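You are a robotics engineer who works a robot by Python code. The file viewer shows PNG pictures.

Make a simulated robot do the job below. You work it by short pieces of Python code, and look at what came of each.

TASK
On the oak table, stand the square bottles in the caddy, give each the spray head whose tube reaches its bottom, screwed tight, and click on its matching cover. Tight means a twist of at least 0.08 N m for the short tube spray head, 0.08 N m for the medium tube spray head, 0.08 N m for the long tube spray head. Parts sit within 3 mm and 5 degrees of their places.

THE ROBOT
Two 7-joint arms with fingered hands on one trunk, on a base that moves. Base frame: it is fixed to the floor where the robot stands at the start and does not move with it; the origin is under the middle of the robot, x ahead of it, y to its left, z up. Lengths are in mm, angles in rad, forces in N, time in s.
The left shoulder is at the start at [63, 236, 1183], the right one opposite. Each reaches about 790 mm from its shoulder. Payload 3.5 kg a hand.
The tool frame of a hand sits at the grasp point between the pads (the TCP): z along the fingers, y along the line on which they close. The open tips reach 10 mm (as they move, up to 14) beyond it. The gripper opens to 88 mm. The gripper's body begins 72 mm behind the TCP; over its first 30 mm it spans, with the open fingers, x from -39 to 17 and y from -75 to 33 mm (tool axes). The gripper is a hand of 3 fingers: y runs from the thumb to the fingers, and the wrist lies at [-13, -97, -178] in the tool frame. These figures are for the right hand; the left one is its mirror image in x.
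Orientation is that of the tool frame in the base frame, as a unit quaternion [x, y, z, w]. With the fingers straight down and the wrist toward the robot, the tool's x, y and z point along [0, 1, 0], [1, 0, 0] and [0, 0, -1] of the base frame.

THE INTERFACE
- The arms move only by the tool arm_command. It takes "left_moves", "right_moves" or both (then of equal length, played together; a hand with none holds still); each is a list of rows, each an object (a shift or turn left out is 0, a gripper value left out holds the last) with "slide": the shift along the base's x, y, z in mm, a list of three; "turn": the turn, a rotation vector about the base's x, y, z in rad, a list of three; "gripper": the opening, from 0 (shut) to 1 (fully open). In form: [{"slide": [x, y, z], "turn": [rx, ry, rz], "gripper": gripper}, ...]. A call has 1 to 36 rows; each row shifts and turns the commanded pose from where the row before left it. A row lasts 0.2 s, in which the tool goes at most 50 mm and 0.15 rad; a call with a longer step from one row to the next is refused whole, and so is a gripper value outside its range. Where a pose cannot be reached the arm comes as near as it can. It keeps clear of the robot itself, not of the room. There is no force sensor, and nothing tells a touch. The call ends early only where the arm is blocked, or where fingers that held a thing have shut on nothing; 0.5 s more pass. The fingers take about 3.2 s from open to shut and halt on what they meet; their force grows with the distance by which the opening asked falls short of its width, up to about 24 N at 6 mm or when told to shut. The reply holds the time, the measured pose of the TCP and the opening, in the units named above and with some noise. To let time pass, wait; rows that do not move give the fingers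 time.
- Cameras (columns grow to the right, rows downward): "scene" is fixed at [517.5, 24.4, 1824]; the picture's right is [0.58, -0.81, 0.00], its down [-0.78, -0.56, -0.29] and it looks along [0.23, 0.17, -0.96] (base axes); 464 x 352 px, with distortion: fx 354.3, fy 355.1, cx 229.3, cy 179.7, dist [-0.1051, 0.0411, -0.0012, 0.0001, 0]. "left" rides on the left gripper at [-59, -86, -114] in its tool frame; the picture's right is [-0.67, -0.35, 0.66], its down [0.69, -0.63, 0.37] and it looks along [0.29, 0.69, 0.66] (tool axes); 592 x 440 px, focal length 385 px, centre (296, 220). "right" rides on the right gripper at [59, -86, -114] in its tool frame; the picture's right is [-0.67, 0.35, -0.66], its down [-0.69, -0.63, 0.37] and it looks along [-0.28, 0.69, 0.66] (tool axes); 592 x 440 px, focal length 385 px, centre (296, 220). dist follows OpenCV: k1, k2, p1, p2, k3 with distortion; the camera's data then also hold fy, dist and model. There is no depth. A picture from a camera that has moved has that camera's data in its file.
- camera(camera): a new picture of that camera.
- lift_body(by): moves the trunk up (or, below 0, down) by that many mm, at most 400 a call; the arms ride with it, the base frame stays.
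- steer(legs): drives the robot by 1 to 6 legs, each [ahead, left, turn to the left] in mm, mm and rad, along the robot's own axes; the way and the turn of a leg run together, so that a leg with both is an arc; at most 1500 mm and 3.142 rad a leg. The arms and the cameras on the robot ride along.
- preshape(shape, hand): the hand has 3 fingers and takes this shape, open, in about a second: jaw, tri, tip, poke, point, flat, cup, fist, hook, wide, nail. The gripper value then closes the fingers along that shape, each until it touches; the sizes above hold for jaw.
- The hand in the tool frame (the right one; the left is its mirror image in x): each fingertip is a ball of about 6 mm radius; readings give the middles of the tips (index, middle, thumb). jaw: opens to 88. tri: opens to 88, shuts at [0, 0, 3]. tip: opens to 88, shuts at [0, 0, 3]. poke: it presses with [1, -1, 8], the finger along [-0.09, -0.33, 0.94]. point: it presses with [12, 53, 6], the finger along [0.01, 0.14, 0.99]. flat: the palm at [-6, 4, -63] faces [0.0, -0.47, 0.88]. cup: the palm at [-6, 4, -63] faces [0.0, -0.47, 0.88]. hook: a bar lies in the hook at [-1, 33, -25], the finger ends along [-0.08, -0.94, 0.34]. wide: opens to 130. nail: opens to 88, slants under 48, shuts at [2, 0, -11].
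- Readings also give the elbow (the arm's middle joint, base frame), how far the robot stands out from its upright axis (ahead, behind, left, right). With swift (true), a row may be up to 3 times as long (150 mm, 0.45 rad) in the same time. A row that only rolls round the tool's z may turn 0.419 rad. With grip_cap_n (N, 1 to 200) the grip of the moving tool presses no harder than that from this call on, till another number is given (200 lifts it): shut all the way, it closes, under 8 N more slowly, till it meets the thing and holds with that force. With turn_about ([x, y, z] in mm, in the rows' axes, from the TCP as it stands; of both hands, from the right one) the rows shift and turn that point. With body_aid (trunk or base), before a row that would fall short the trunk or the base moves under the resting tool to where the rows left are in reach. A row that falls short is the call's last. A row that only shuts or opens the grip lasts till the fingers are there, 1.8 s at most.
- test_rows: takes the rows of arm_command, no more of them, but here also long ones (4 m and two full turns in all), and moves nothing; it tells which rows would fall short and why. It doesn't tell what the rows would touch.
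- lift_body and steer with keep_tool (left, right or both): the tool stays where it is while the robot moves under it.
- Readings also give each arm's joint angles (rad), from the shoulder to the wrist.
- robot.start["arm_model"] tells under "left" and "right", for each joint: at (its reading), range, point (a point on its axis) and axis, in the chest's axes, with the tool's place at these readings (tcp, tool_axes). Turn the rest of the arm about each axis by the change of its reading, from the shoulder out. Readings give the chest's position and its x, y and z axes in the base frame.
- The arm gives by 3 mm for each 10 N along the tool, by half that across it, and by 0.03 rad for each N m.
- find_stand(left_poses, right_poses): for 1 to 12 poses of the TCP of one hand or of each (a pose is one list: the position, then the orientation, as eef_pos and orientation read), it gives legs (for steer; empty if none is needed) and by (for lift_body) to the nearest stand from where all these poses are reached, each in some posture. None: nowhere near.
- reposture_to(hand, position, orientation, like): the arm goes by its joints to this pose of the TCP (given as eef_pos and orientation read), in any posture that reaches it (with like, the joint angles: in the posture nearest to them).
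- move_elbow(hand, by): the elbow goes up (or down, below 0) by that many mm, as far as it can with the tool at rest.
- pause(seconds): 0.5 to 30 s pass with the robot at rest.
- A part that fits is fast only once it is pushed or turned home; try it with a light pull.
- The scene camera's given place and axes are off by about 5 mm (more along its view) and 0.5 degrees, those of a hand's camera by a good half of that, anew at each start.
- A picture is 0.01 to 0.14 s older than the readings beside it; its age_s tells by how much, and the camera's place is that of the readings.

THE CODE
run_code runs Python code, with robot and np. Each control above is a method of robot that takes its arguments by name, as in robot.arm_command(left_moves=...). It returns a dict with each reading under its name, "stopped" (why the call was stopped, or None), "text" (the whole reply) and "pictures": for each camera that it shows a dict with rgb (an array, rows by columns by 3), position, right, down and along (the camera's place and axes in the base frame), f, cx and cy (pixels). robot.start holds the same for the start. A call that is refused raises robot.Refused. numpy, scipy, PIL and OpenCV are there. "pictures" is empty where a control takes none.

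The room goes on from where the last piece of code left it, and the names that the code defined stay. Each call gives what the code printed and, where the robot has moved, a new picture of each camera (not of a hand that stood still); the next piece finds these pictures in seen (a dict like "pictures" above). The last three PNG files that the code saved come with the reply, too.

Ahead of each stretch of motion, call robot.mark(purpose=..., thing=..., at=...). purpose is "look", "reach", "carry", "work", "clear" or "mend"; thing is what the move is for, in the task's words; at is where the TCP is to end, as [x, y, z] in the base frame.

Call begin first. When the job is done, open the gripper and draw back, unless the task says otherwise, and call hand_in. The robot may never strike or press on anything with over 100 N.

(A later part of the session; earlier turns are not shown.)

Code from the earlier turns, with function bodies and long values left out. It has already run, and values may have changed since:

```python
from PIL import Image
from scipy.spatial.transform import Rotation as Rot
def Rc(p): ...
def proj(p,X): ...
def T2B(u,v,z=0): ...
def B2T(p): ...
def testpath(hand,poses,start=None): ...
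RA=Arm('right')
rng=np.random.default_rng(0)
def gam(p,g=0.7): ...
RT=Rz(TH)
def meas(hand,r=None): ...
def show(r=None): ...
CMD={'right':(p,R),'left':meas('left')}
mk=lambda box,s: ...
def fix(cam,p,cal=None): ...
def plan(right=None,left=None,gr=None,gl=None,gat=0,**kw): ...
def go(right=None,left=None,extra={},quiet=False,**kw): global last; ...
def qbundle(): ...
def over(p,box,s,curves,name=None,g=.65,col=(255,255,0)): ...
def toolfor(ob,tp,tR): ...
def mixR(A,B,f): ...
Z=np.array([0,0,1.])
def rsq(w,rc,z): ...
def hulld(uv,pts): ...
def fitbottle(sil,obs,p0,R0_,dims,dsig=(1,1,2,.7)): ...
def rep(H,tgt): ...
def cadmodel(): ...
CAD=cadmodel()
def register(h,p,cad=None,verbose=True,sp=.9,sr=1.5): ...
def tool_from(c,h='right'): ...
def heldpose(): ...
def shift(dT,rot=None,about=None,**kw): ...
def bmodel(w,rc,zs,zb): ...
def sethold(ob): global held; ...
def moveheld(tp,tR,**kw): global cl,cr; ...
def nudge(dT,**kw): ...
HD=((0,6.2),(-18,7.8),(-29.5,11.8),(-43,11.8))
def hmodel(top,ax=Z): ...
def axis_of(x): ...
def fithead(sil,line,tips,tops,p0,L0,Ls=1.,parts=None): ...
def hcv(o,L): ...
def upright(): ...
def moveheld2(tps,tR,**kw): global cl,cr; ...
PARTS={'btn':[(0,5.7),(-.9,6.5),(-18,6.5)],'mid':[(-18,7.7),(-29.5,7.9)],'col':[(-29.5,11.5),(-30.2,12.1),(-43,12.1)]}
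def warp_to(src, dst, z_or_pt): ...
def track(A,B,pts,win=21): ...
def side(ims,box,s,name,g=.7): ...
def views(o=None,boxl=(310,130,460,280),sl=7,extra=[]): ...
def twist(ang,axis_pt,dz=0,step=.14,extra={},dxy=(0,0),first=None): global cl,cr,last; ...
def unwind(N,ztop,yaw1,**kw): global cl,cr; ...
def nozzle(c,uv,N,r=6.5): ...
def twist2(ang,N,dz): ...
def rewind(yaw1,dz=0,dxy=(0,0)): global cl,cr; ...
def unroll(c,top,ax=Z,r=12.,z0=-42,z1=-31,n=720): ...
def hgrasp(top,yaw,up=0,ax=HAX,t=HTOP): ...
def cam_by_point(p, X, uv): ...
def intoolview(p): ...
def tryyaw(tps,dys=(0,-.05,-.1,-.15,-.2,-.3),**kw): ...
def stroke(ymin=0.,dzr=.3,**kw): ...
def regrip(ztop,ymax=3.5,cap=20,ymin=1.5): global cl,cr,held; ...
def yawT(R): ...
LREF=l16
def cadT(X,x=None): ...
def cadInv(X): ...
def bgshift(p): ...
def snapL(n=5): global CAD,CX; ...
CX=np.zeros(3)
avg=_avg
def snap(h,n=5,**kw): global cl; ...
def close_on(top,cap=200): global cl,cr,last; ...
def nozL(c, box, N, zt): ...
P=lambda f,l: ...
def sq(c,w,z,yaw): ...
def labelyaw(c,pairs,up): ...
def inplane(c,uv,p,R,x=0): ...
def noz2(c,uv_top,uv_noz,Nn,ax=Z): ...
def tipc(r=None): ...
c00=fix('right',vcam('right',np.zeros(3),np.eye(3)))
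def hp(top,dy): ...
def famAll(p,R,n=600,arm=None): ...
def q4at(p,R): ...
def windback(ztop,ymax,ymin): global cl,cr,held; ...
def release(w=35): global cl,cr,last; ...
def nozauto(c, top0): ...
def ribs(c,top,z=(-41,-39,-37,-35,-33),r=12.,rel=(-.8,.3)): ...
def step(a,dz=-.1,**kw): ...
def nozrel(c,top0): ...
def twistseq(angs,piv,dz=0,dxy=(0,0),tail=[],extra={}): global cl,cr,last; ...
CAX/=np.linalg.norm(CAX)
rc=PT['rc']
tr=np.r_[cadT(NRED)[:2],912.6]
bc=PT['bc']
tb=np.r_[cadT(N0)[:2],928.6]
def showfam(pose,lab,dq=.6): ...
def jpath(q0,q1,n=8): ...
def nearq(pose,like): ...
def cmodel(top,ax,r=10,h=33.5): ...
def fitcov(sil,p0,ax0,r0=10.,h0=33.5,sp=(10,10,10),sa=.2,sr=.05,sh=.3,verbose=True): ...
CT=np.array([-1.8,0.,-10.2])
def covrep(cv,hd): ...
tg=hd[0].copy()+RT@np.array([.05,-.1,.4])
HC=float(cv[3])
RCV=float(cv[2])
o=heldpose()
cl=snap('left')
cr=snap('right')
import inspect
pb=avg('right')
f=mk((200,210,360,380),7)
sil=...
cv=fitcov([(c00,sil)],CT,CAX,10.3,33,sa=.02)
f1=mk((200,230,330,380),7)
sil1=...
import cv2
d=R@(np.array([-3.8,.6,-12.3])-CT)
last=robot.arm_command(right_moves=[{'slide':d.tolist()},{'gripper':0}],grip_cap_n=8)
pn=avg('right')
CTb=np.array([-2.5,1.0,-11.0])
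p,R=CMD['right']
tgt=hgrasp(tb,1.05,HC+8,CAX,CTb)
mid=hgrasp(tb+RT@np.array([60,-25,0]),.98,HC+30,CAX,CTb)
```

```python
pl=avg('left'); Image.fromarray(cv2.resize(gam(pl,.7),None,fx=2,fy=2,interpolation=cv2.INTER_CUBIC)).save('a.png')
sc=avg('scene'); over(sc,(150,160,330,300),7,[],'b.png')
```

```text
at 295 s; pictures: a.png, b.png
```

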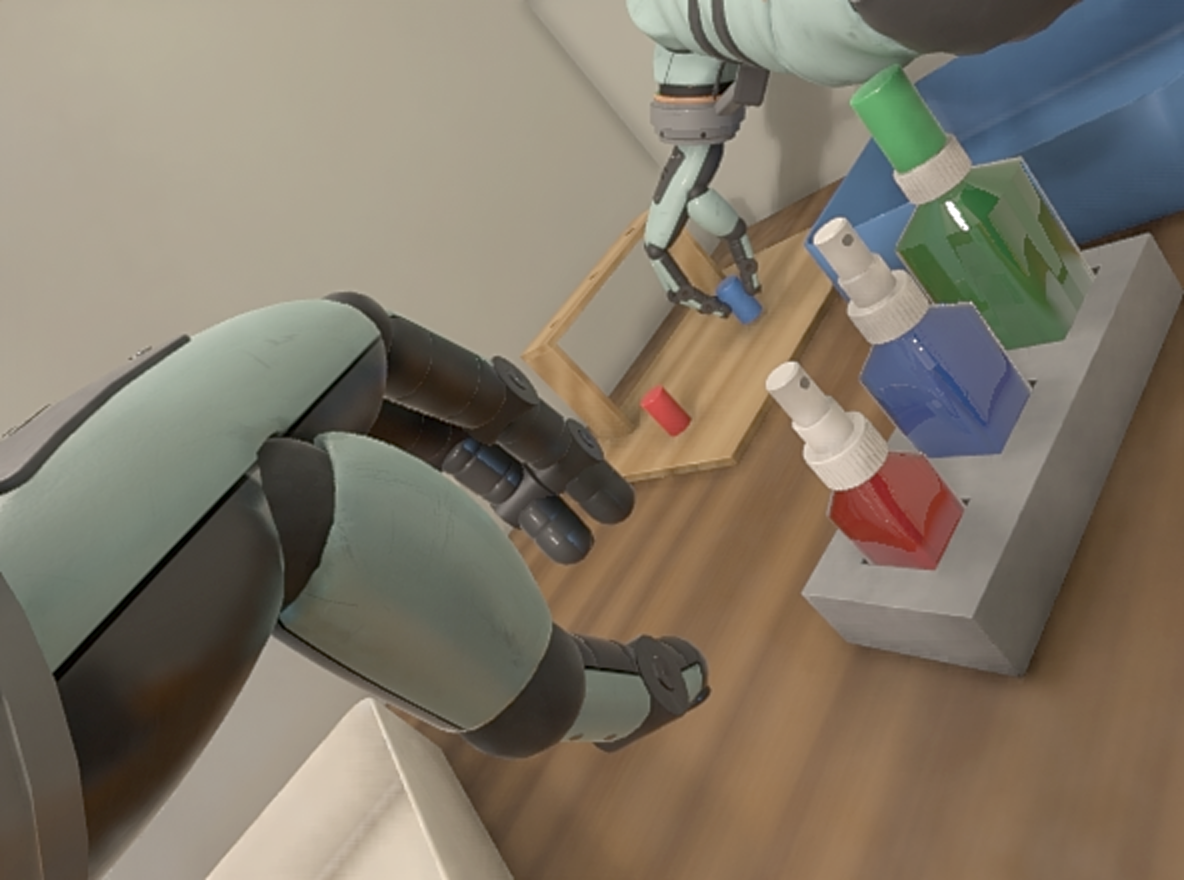

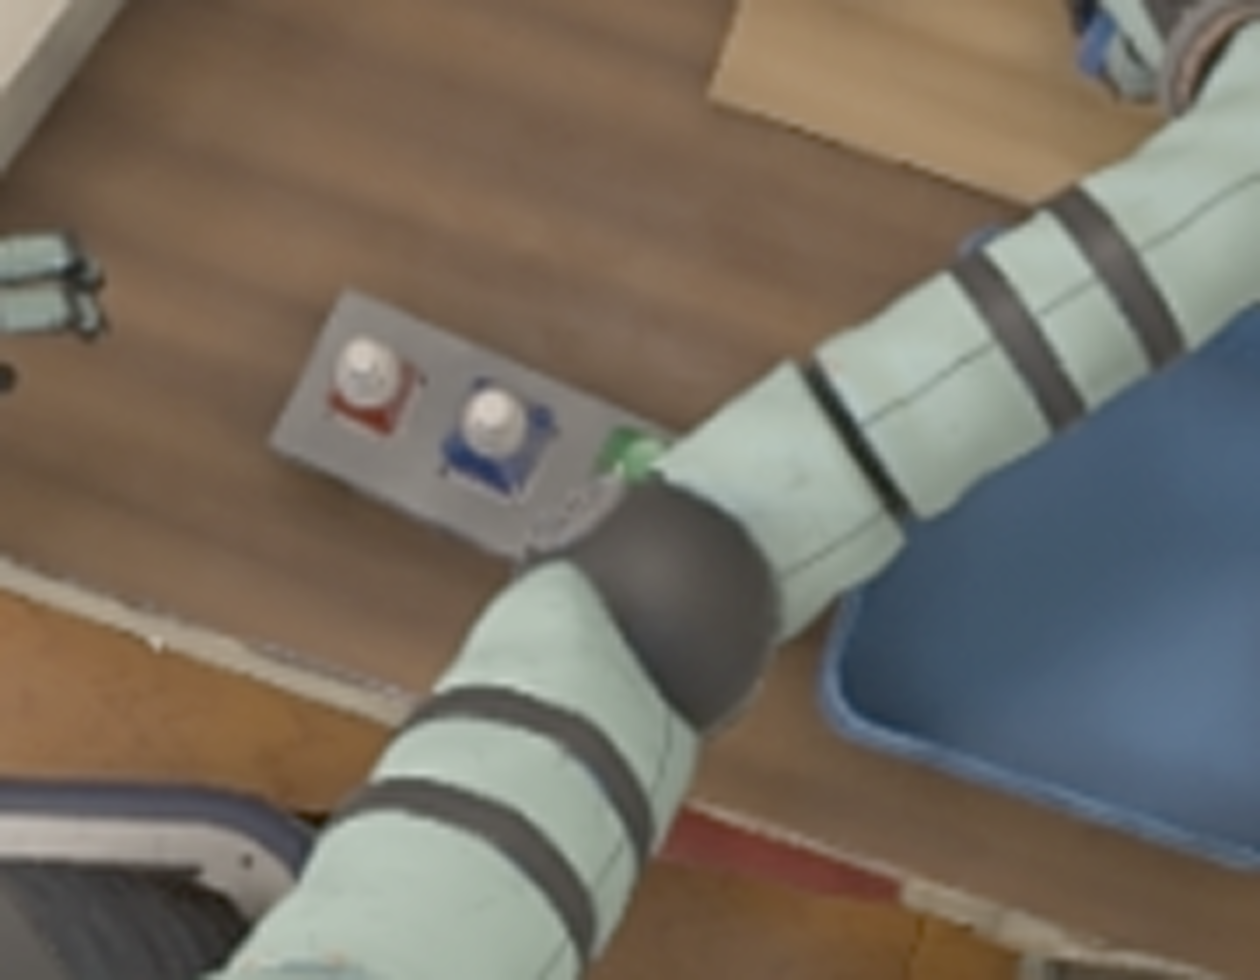

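```python
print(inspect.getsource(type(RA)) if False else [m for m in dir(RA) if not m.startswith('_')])
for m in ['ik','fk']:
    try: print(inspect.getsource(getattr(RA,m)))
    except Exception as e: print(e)
print(RA.rg)
am=robot.start['arm_model']['right']; print(am)
```

```text
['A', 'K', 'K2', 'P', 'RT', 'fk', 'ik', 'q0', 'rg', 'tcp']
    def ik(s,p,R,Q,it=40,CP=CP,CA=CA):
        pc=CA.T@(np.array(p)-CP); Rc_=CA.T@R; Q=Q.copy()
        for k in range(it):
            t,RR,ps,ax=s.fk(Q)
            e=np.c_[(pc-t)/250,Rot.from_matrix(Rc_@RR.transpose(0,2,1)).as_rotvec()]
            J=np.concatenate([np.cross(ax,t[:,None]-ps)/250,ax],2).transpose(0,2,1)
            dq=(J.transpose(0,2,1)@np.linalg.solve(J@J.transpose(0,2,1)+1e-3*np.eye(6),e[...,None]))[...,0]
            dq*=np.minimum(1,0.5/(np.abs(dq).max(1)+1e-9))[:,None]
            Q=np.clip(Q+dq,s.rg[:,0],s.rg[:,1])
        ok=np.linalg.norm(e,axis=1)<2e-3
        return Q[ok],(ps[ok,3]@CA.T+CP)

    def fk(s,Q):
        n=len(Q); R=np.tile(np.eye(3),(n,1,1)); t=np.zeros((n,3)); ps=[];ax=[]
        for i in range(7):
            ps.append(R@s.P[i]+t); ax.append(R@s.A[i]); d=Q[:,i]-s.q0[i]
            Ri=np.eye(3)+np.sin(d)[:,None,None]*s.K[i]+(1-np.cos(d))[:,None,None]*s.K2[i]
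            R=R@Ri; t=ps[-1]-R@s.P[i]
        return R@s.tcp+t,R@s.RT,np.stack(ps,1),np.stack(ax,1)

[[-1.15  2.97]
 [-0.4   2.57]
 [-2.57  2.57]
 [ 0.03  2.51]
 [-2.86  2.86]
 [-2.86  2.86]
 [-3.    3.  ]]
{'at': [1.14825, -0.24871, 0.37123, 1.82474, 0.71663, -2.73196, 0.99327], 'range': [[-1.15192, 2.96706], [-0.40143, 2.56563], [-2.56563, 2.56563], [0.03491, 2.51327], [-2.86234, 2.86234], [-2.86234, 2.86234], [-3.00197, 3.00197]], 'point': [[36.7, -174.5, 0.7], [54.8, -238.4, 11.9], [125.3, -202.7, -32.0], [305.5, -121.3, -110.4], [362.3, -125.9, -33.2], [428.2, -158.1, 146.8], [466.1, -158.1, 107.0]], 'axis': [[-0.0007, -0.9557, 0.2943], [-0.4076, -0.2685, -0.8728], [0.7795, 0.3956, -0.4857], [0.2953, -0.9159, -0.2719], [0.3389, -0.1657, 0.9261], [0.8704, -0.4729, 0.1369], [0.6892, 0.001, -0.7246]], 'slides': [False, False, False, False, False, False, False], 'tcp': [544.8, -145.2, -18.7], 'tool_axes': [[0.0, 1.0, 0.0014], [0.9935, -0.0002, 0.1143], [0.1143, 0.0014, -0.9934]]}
at 295 s; pictures: none, as the robot has not moved
```

```python
CPn=T2B(-304.38,597.72,1175.7); CAn=np.array(last['chest axes']).T
def fam(p,R,dz=0,dxy=(0,0),n=250,pr=True):
    Q=np.array(last['right_joint angles'])+rng.normal(0,1,(n,7))*[.6,.6,1.6,.3,1.4,.5,1.]
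    Q,E=RA.ik(p,R,np.clip(Q,RA.rg[:,0],RA.rg[:,1]),CP=CPn+dz*Z+RT@np.array([dxy[0],dxy[1],0]),CA=CAn)
    k=Q[:,5]<0; Q,E=Q[k],E[k]; o=np.argsort(Q[:,2]); Q,E=Q[o],E[o]
    if pr:
        lastq=-9
        for q,e in zip(Q,E):
            if q[2]-lastq>.45: print('   ',q.round(2),B2T(e).round()); lastq=q[2]
        if not len(Q): print('   none')
    return Q,E
ps={'now':meas('right'),'blue hover':hgrasp(tb,1.05,HC+8,CAX,CTb),'red cover':hgrasp(rc,.6,0,CAX,CT),'red on':hgrasp(tr,1.05,3,CAX,CT)}
for dz in (0,120):
    for k,(p,R) in ps.items():
        print(k,'dz',dz); fam(p+(dz*Z if k=='now' else 0),R,dz)
```

```text
now dz 0
    [ 1.55  1.26 -2.57  1.09 -2.26 -0.57 -1.71] [  69.  218. 1211.]
    [ 1.02  1.42 -1.53  1.1   2.75 -0.52 -0.92] [  23.  164. 1162.]
    [ 0.7   1.36 -0.95  1.09  2.28 -0.68 -0.61] [   3.  152. 1123.]
    [ 0.49  1.2  -0.42  1.08  1.93 -0.92 -0.44] [ -13.  156. 1074.]
    [ 0.43  0.96  0.04  1.08  1.63 -1.23 -0.37] [ -18.  184. 1020.]
    [ 0.51  0.69  0.5   1.08  1.32 -1.56 -0.41] [ -6. 240. 978.]
    [ 0.7   0.47  0.95  1.1   0.97 -1.8  -0.55] [ 24. 307. 971.]
    [ 0.95  0.36  1.4   1.1   0.56 -1.88 -0.81] [  61.  360. 1002.]
    [ 1.21  0.37  1.86  1.1   0.08 -1.77 -1.15] [  95.  386. 1059.]
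    [ 1.45  0.52  2.31  1.09 -0.45 -1.52 -1.49] [ 116.  376. 1128.]
blue hover dz 0
    [ 1.49  1.96 -1.8   2.45  1.51 -0.46  0.2 ] [ -87.  112. 1269.]
    [ 0.67  1.97 -0.95  2.44  1.56 -0.42  0.2 ] [ -85.  116. 1276.]
    [-0.12  2.11 -0.21  2.4   1.57 -0.23  0.17] [ -75.  140. 1312.]
    [-0.06  1.07  0.25  2.4   1.76 -1.52  0.33] [-123.  120. 1031.]
    [ 1.79 -0.25  2.1   2.44  0.32 -2.86 -1.26] [  32.  604. 1165.]
red cover dz 0
    [ 1.66  1.11 -2.57  1.25 -2.06 -0.32 -1.92] [  93.  264. 1223.]
    [ 1.42  1.27 -2.05  1.26  2.86 -0.21 -0.91] [  70.  218. 1193.]
    [ 0.86  1.27 -1.08  1.26  1.82 -0.57 -0.11] [  32.  181. 1117.]
    [ 0.63  1.12 -0.6   1.25  1.61 -0.83 -0.05] [  13.  184. 1065.]
    [ 0.51  0.85 -0.1   1.24  1.4  -1.18 -0.08] [  -2.  218. 1000.]
    [ 0.55  0.51  0.38  1.25  1.14 -1.52 -0.2 ] [ -2. 292. 953.]
    [ 0.73  0.25  0.83  1.26  0.83 -1.74 -0.42] [ 16. 373. 951.]
    [ 0.97  0.1   1.29  1.27  0.49 -1.79 -0.71] [ 45. 436. 986.]
    [ 1.24  0.09  1.74  1.27  0.11 -1.69 -1.04] [  75.  470. 1045.]
    [ 1.54  0.23  2.28  1.26 -0.39 -1.43 -1.46] [ 107.  465. 1128.]
red on dz 0
    [ 1.36  1.66 -1.77  2.4   0.85 -0.5   0.89] [  -8.  144. 1235.]
    [ 0.74  1.63 -1.05  2.39  1.1  -0.65  0.68] [ -26.  126. 1191.]
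    [ 0.29  1.44 -0.49  2.37  1.29 -0.91  0.52] [ -52.  116. 1123.]
    [ 0.08  0.82 -0.01  2.36  1.49 -1.62  0.38] [-108.  176.  964.]
    [ 0.26 -0.07  0.44  2.37  1.81 -2.83  0.49] [-136.  411.  877.]
    [ 1.88 -0.4   2.38  2.38  0.09 -2.3  -1.62] [  -9.  638. 1167.]
now dz 120
    [ 1.54  1.27 -2.53  1.09 -2.31 -0.56 -1.69] [  67.  216. 1330.]
    [ 1.09  1.42 -1.65  1.1   2.86 -0.5  -1.  ] [  28.  168. 1289.]
    [ 0.64  1.34 -0.83  1.09  2.2  -0.73 -0.57] [  -1.  152. 1233.]
    [ 0.47  1.16 -0.33  1.08  1.87 -0.98 -0.42] [ -15.  159. 1184.]
    [ 0.45  0.85  0.23  1.08  1.5  -1.37 -0.37] [ -16.  204. 1120.]
    [ 0.58  0.59  0.69  1.09  1.18 -1.68 -0.45] [   5.  268. 1090.]
    [ 0.81  0.4   1.17  1.1   0.78 -1.86 -0.66] [  42.  336. 1102.]
    [ 1.08  0.35  1.63  1.1   0.33 -1.85 -0.97] [  79.  377. 1148.]
    [ 1.33  0.43  2.08  1.1  -0.18 -1.67 -1.32] [ 108.  385. 1213.]
    [ 1.55  0.64  2.56  1.09 -0.76 -1.34 -1.65] [ 120.  355. 1283.]
blue hover dz 120
    [ 0.89  1.68 -1.54  2.27  0.57 -0.3   0.85] [ -31.  124. 1323.]
    [ 0.27  1.59 -0.8   2.26  1.03 -0.46  0.4 ] [ -64.  106. 1281.]
    [-0.08  1.33 -0.31  2.24  1.29 -0.77  0.14] [-111.  100. 1209.]
    [-0.14  0.61  0.15  2.23  1.47 -1.59 -0.04] [-189.  196. 1049.]
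    [ 0.12 -0.1   0.6   2.25  1.58 -2.48 -0.08] [-179.  400.  990.]
    [ 1.38 -0.4   2.1   2.26  0.68 -2.7  -1.23] [  -8.  596. 1169.]
    [ 1.74 -0.08  2.56  2.25 -0.04 -2.14 -2.05] [  62.  568. 1276.]
red cover dz 120
    [ 1.3   0.83 -2.57  0.82 -1.74 -0.5  -1.98] [ 100.  304. 1226.]
    [ 1.17  0.95 -2.1   0.83 -2.44 -0.33 -1.73] [  84.  270. 1215.]
    [ 0.98  0.99 -1.62  0.84  2.86 -0.3  -1.1 ] [  64.  246. 1192.]
    [ 0.79  0.96 -1.12  0.83  2.14 -0.44 -0.65] [  42.  236. 1161.]
    [ 0.63  0.84 -0.61  0.83  1.7  -0.66 -0.51] [  21.  242. 1125.]
    [ 0.57  0.68 -0.15  0.82  1.4  -0.88 -0.52] [   7.  266. 1094.]
    [ 0.58  0.49  0.3   0.82  1.11 -1.08 -0.61] [   2.  304. 1072.]
    [ 0.67  0.32  0.75  0.83  0.81 -1.23 -0.75] [  10.  349. 1068.]
    [ 0.83  0.21  1.22  0.84  0.49 -1.3  -0.95] [  29.  389. 1083.]
    [ 1.    0.18  1.67  0.84  0.16 -1.29 -1.18] [  53.  412. 1112.]
    [ 1.17  0.25  2.13  0.83 -0.2  -1.21 -1.43] [  78.  417. 1149.]
red on dz 120
    [ 1.29  1.34 -2.07  2.14 -0.11 -0.45  1.72] [  50.  191. 1300.]
    [ 0.7   1.39 -1.33  2.15  0.56 -0.5   0.88] [  -4.  147. 1241.]
    [ 0.34  1.28 -0.87  2.14  0.88 -0.65  0.5 ] [ -46.  134. 1192.]
    [ 0.04  0.97 -0.4   2.12  1.12 -1.    0.16] [-114.  151. 1109.]
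    [-0.07  0.3   0.07  2.11  1.23 -1.64 -0.16] [-197.  282. 1004.]
    [ 0.11 -0.29  0.53  2.12  1.15 -2.15 -0.45] [-199.  455.  999.]
    [ 1.6  -0.4   2.48  2.13  0.22 -2.06 -1.82] [  -6.  618. 1215.]
at 295 s; pictures: none, as the robot has not moved
```

```python
p,R=meas('right')
robot.mark(purpose='mend',thing='blue cover',at=(p+120*Z).round(1).tolist())
last=robot.lift_body(by=120,keep_tool='left'); show(); print(last['text'])
```

```text
t 297.0 stopped None chest [-330.35  588.56 1297.6 ]
right [346.52 223.64 956.5 ] yaw 0.598 tilt(mrad) [46.46 -4.36] w 12.2 elbow [   2.  276. 1113.] q [ 0.61  0.56  0.71  0.94  1.06 -1.61 -0.55]
left [ 67.48 577.65 946.6 ] yaw -0.730 tilt(mrad) [ 248.83 -374.83] w 31.0 elbow [-184.  959. 1081.] q [ 0.69  0.4  -1.23  1.78  0.43 -0.62  0.81]
tips [[5.4, 13.7, 3.1], [-9.3, 12.7, 3.0], [0.6, -12.8, 2.8]]
time: 297.0
left_eef_pos: [560.6, 291.4, 946.6]
left_orientation: [0.827, 0.512, 0.074, 0.219]
left_gripper_width: 31.0
left_shape: jaw
left_fingertips: [[-4.7, 21.5, 2.8], [8.5, 21.8, 2.5], [0.2, -21.7, 2.1]]
left_joint angles: [0.693, 0.398, -1.229, 1.777, 0.435, -0.62, 0.808]
left_elbow: [209.7, 583.2, 1080.9]
right_eef_pos: [930.3, 33.5, 956.5]
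right_orientation: [0.333, 0.942, 0.012, 0.02]
right_gripper_width: 12.2
right_shape: jaw
right_fingertips: [[5.4, 13.7, 3.1], [-9.3, 12.7, 3.0], [0.6, -12.8, 2.8]]
right_joint angles: [0.606, 0.56, 0.714, 0.937, 1.063, -1.606, -0.55]
right_elbow: [585.4, -16.6, 1112.7]
trunk travel left (down, up): [-372.0, 82.0]
robot x, y, heading: [192.8, 202.0, 0.586]
stands out: [570.0, 262.0, 364.0, 640.0]
chest position: [176.7, 186.5, 1297.6]
chest axes: [[0.8314, 0.5553, -0.0216], [-0.5554, 0.8316, 0.0014], [0.0188, 0.0109, 0.9998]]
at 297 s; pictures: scene, right
```

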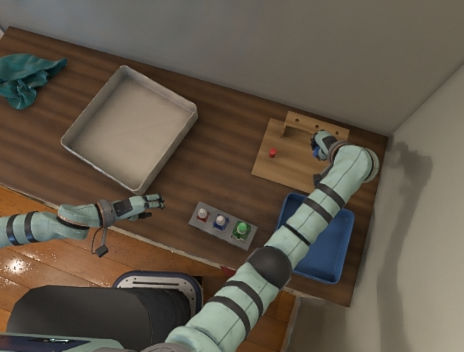

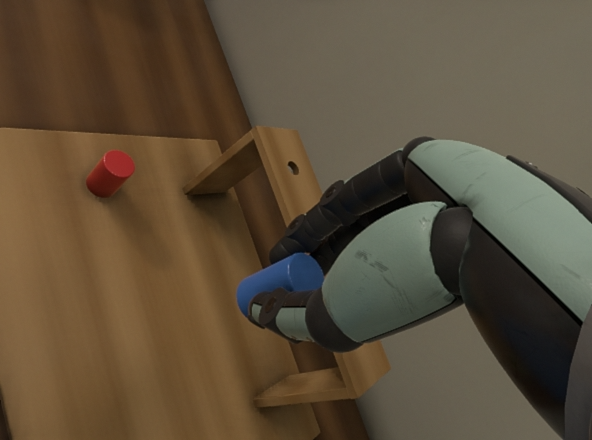

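```python
pl=avg('left'); Image.fromarray(cv2.resize(gam(pl,.7),None,fx=2,fy=2,interpolation=cv2.INTER_CUBIC)).save('a.png')
print(bgshift(pl))
CXold=CX.copy(); LREFold=dict(LREF); clold=dict(cl)
cnew=register('left',pl)
print(RT.T@(cnew['position']-LREF['position']),1000*Rot.from_matrix(Rc(LREF).T@Rc(cnew)).as_rotvec())
cur=[np.vstack([v,v[:1]]) for v in CAD.values()]+hmodel(tr)+hmodel(tb)+cmodel(tg+3.3*Z,Z,10.3,32.4)
Image.fromarray(np.hstack([over(clold,(370,20,592,350),3,cur),over(cnew,(370,20,592,350),3,cur)])).save('b.png')
```

```text
[[-0.13 -0.1 ]
 [-4.53  3.16]]
left reg n 333 med res 0.11 off [ 1.04  1.12  1.13 -1.55  0.94 -1.36]
[-0.32 -0.51  0.53] [-1.31  0.58  0.65]
at 297 s; pictures: a.png, b.png
```

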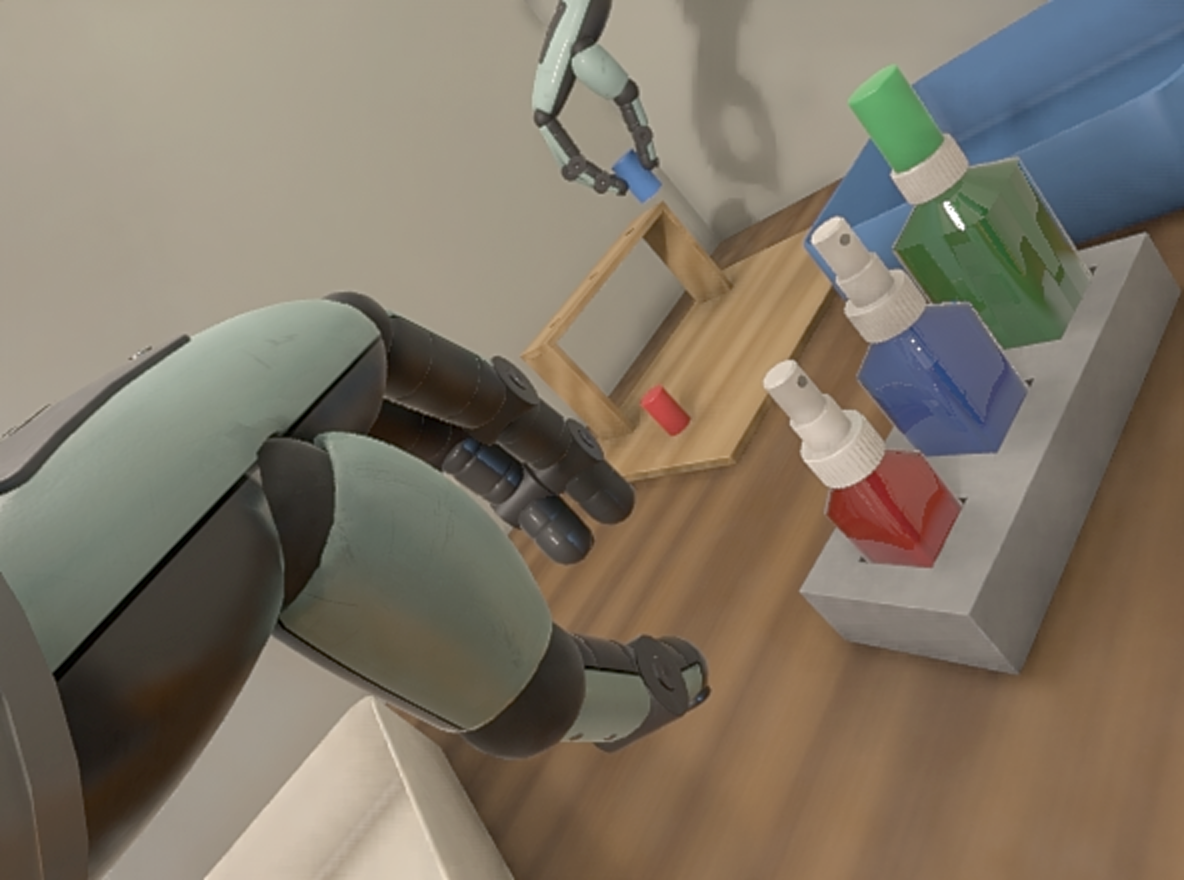

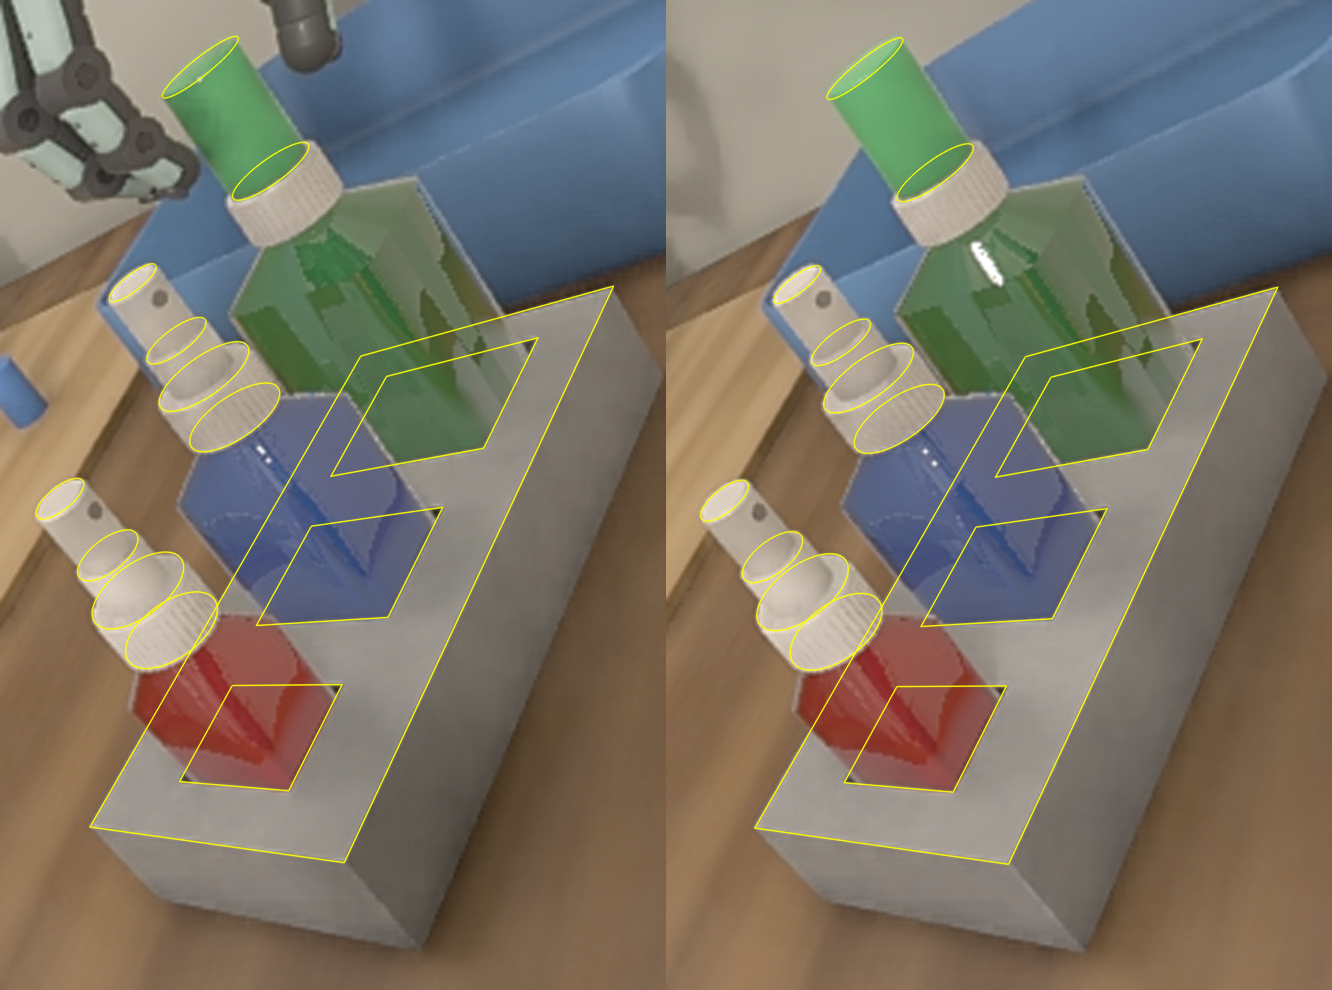

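```python
LREF=dict(cnew); cl=snap('left')
CPn=np.array(last['chest position']); CAn=np.array(last['chest axes']).T
def armclear(poses,obst):
    worst=1e9; vmin=1e9; zmin=1e9
    for p,R in poses:
        Q,E=fam(p,R,pr=False,n=120)
        if not len(Q): print('none at',B2T(p)); continue
        _,_,J,_=RA.fk(Q); J=J@CAn.T+CPn
        t=np.linspace(0,1,12)[None,:,None]
        S_=np.concatenate([J[:,a][:,None]*(1-t)+J[:,b][:,None]*t for a,b in ((2,3),(3,4),(4,5))],1).reshape(-1,3)
        d=min(np.linalg.norm(S_-o,axis=1).min() for o in obst); worst=min(worst,d)
        T_=np.array([B2T(x) for x in J[:,3:6].reshape(-1,3)]); vmin=min(vmin,T_[:,1].min()); zmin=min(zmin,T_[:,2].min())
    print('least axis distance to tops %.0f'%worst,'least v %.0f'%vmin,'least z %.0f'%zmin)
CMD['right']=meas('right'); CMD['left']=meas('left')
tgt=hgrasp(tb,1.05,HC+8,CAX,CTb); mid=hgrasp(tb+RT@np.array([60,-25,0]),.98,HC+24,CAX,CTb)
out,poses=plan([mid,tgt],vmax=35); armclear(poses['right'],[tg+3*Z,tb,tr]); print(robot.test_rows(**out)['text'])
print(testpath('right',[mid,tgt,hgrasp(tb,1.05,-2,CAX,CTb),tgt,hgrasp(rc,.7,60,CAX,CT),hgrasp(rc,.7,0,CAX,CT),hgrasp(rc,.7,80,CAX,CT),hgrasp(tr,1.05,HC+8,CAX,CT),hgrasp(tr,1.05,-2,CAX,CT)],last)['text'])
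```

```text
caddy du,dv,dyaw(mrad) [-4.86 -3.99 38.84] n 316 res 0.09 bg [[0.0, -0.0], [0.0, 0.0]]
least axis distance to tops 131 least v 100 least z 997
every row is in reach
right fingertips at the last pose, as now bent (base frame): [[639.0, 160.0, 955.0], [652.0, 157.0, 956.0], [637.0, 134.0, 954.0]]
every row is in reach
right fingertips at the last pose, as now bent (base frame): [[629.0, 215.0, 898.0], [643.0, 212.0, 898.0], [627.0, 189.0, 897.0]]
at 297 s; pictures: scene
```

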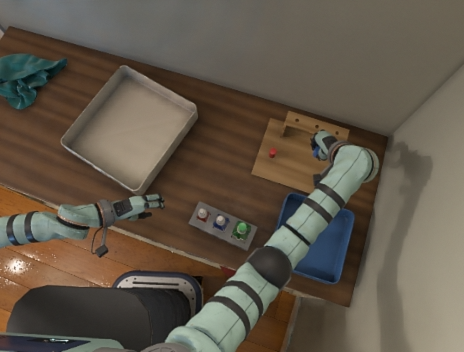

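```python
robot.mark(purpose='carry',thing='blue cover',at=hgrasp(tb,1.05,3,CAX,CTb)[0].round(1).tolist())
go(right=[mid,tgt],vmax=35)
cr=snap('right');cl=snap('left')
o=heldpose(); print(B2T(o[0]))
def boxat(c,X,w,h):
    u,v=proj(c,X)[0]; x0=int(np.clip(u-w/2,0,592-w)); y0=int(np.clip(v-h/2,0,440-h)); return (x0,y0,x0+w,y0+h)
bR=boxat(cr,tb,220,160); bL=boxat(cl,tb,150,170); print(bR,bL)
over(cr,bR,6,[],'a.png'); over(cl,bL,7,[],'b.png');
```

```text
t 300.4 stopped None chest [-332.49  588.37 1297.5 ]
right [102.39 415.25 957.7 ] yaw 1.050 tilt(mrad) [33.43 26.97] w 12.8 elbow [-201.  297. 1008.] q [-0.05  0.23  0.32  2.14  1.49 -2.03 -0.08]
left [ 66.47 577.43 946.1 ] yaw -0.730 tilt(mrad) [ 248.83 -374.83] w 31.0 elbow [-184.  955. 1082.] q [ 0.7   0.4  -1.23  1.77  0.44 -0.62  0.81]
tips [[4.4, 11.8, 2.8], [-9.3, 12.7, 3.0], [0.1, -12.8, 3.0]]
right reg n 263 med res 0.20 off [ 0.34 -0.95  1.73  1.66 -0.77 -1.72]
caddy du,dv,dyaw(mrad) [-5.35 -3.92 39.14] n 317 res 0.08 bg [[0.6000000238418579, 0.10000000149011612], [-37.400001525878906, 20.600000381469727]]
[104.84 414.86 968.97]
(133, 225, 353, 385) (338, 29, 488, 199)
at 300 s; pictures: scene, right, a.png, b.png
```

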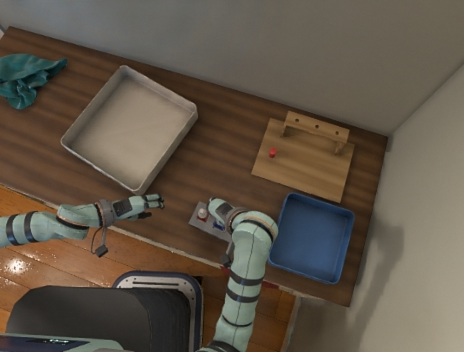

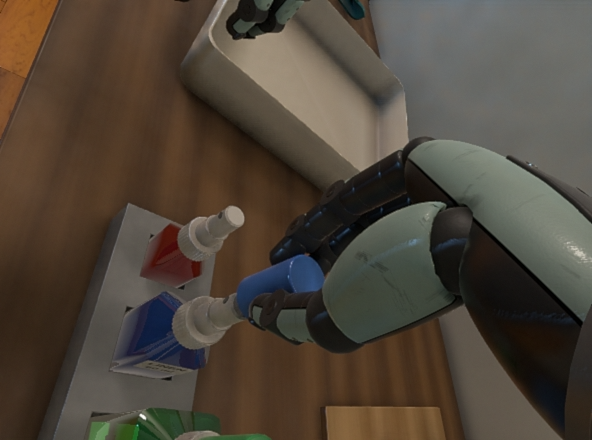

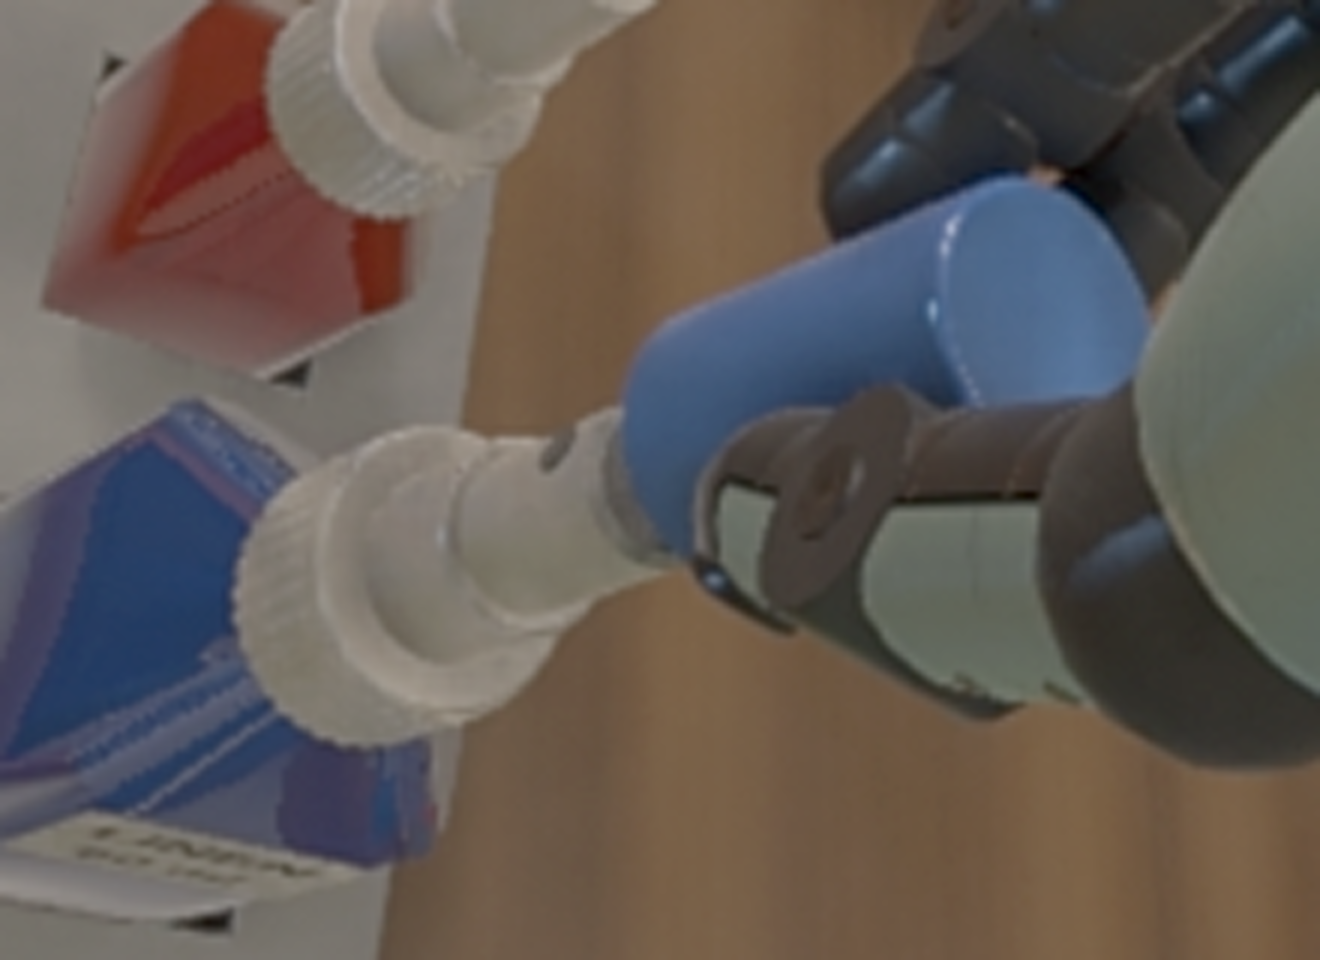

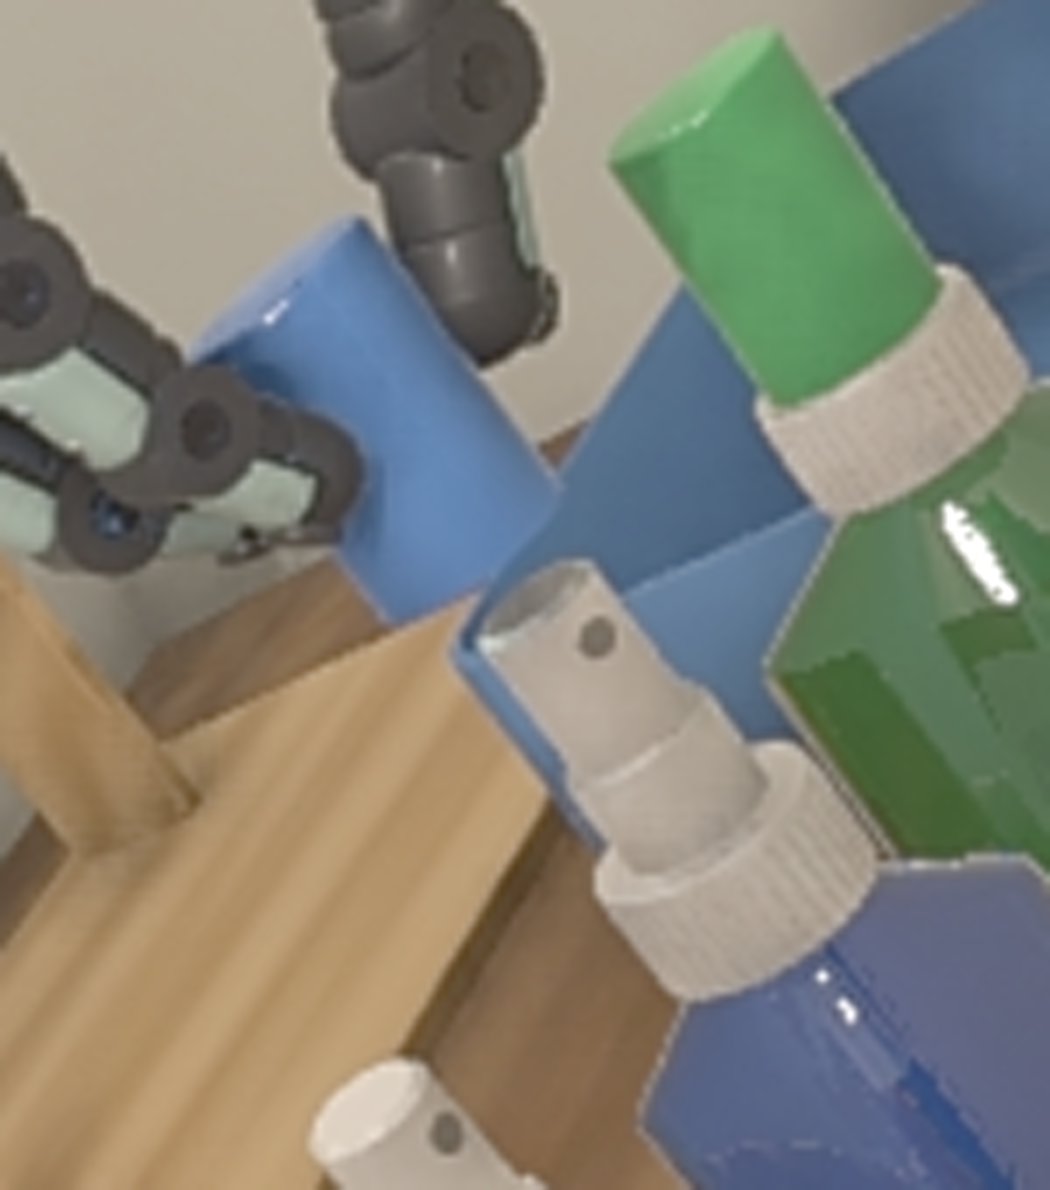

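```python
print(PARTS,HD)
fr=mk(bR,6); fl=mk(bL,7)
ks=list(PARTS.keys())
silR=P(fr,[(690,556),(655,522),(632,475),(623,420),(632,365),(665,322),(740,285),(820,250),(900,215),(965,185),(1005,175),(1065,195),(1115,248),(1145,310)])
silL=P(fl,[(215,328),(265,275),(320,230),(352,216),(385,255),(430,318),(500,410),(545,470),(345,562),(375,607),(400,622),(440,610)])
cvb=fitcov([(cr,silR),(cl,silL)],heldpose()[0],Z,RCV,HC,sr=.3,sh=1)
print(B2T(cvb[0]),1000*(RT.T@cvb[1]))
```

```text
{'btn': [(0, 5.7), (-0.9, 6.5), (-18, 6.5)], 'mid': [(-18, 7.7), (-29.5, 7.9)], 'col': [(-29.5, 11.5), (-30.2, 12.1), (-43, 12.1)]} ((0, 6.2), (-18, 7.8), (-29.5, 11.8), (-43, 11.8))
res [ 0.1  0.2  0.1  0.   0.1 -0.1  0.1  0.1  0.1  0.3 -0.2 -0.1 -0.   0.5 -0.6 -0.2  0.1  0.6 -0.1 -0.4 -0.4 -0.5 -0.5  0.2 -0.6 -0.1] r,h (np.float64(10.000518919140497), np.float64(32.74879682850577))
[104.89 414.88 969.  ] [ 25.2  -10.7  999.63]
at 300 s; pictures: none, as the robot has not moved
```

```python
hs=[(cr,'col',P(fr,[(400,427),(330,462),(270,510),(240,560),(234,610),(255,675),(300,725),(370,748),(450,727),(510,695),(550,650)])),
(cr,'btn',P(fr,[(600,412),(575,425),(620,582),(655,570)])),
(cl,'btn',P(fl,[(477,640),(510,597),(555,566),(590,563),(620,600),(665,662),(505,683),(550,742)])),
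(cl,'mid',P(fl,[(720,708),(742,737),(580,808),(605,843)])),
(cl,'col',P(fl,[(596,885),(630,935),(670,985),(705,1000),(770,982),(835,935),(876,870),(850,815),(810,758),(785,742)]))]
hdb=fithead(hs,[],[],[],tb,110)
covrep(cvb,hdb)
cur=hmodel(hdb[0],hdb[1][:,2])+cmodel(*cvb)
over(cr,bR,5,cur,'a.png'); over(cl,bL,6,cur,'b.png');
print('label yaw',labelyaw(cr,[(fr(63,808),fr(383,868)),(fr(5,848),fr(300,905))],hdb[1][:,2]))
```

```text
top [103.07 414.06 928.39] collar bottom [103.13 413.66 885.39] tip [103.23 413.05 818.39] tilt [-1.52  9.13] L 110.0 sd [0.13 0.12 0.11] [4.72 3.8 ] 
res [ 0.5  0.2 -0.7  0.   0.3 -0.1 -0.1  0.3  0.5 -0.5 -0.2 -0.5 -0.7 -0.6 -0.4  0.6  0.2  0.3  0.3  0.2  0.1 -0.1 -0.   0.5  0.4  0.5  0.6  0.  -0.3 -0.4  0.2
  0.6  0.4 -0.2 -0.4 -0.2  0. ]
cover top [104.89 414.88 969.  ] rim [104.06 415.23 936.27] tilt [ 25.2 -10.7] rim - head top [1.   1.18 7.88]
label yaw [-0.   -0.02]
at 300 s; pictures: a.png, b.png
```

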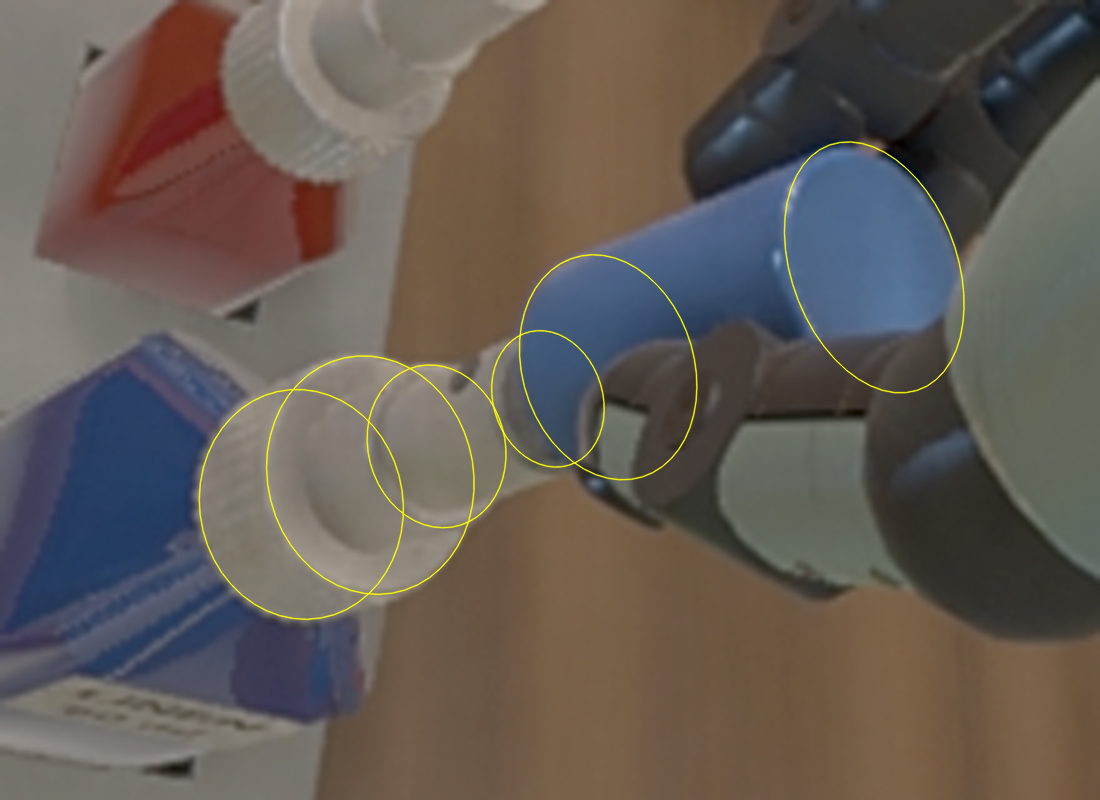

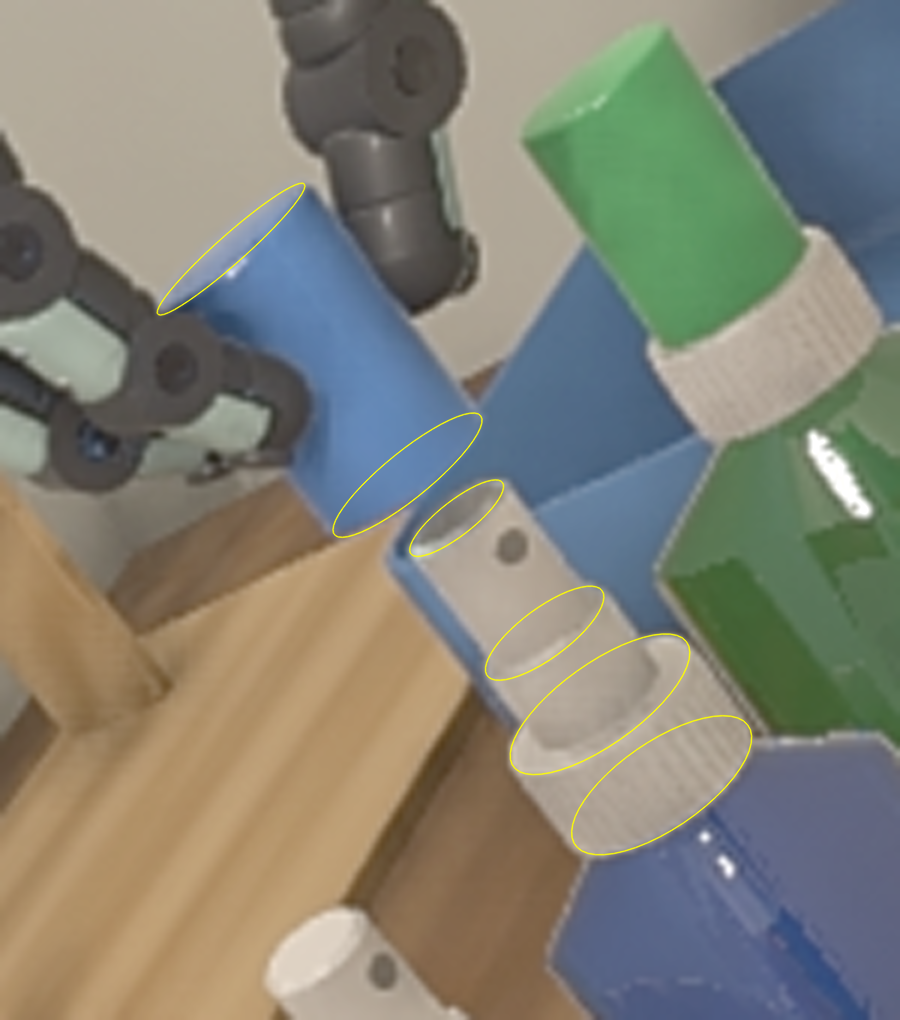

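```python
HC=cvb[3]; head=hdb[0]
sethold((cvb[0],Rot.align_vectors([cvb[1]],[Z])[0].as_matrix()))
moveheld2([head+(HC+2.5)*Z,head+(HC-13)*Z],upright(),vmax=6,blend=1)
show(); rep(HC,head)
def look2(hd,n=('a.png','b.png')):
    global bR,bL
    o=heldpose(); cur=hmodel(hd[0],hd[1][:,2])[1:]+cmodel(o[0],o[1][:,2],10.,HC)
    bR=boxat(cr,hd[0]-12*Z,200,150); bL=boxat(cl,hd[0]-12*Z,140,150)
    over(cr,bR,6,cur,n[0]); over(cl,bL,7,cur,n[1])
look2(hdb)
```

```text
right reg n 257 med res 0.22 off [-0.37 -1.09  1.38  2.11 -1.79 -2.14]
caddy du,dv,dyaw(mrad) [-5.38 -3.96 39.4 ] n 316 res 0.07 bg [[0.8999999761581421, 0.20000000298023224], [-1.7000000476837158, -0.6000000238418579]]
t 301.7 stopped None chest [-331.31  588.85 1296.1 ]
right [ 99.76 414.16 937.7 ] yaw 1.053 tilt(mrad) [60.4   8.83] w 12.8 elbow [-215.  295. 1006.] q [-0.1   0.23  0.28  2.12  1.39 -1.89 -0.2 ]
left [ 66.4  577.56 946.2 ] yaw -0.732 tilt(mrad) [ 249.5  -370.69] w 31.0 elbow [-184.  954. 1081.] q [ 0.7   0.4  -1.23  1.77  0.44 -0.62  0.81]
tips [[4.4, 11.8, 2.8], [-9.3, 12.7, 3.0], [0.1, -12.8, 3.0]]
low end off [ -0.26  -0.1  -13.22] yaw -0.293 up [-8.02  6.34]
at 302 s; pictures: scene, right, a.png, b.png
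```

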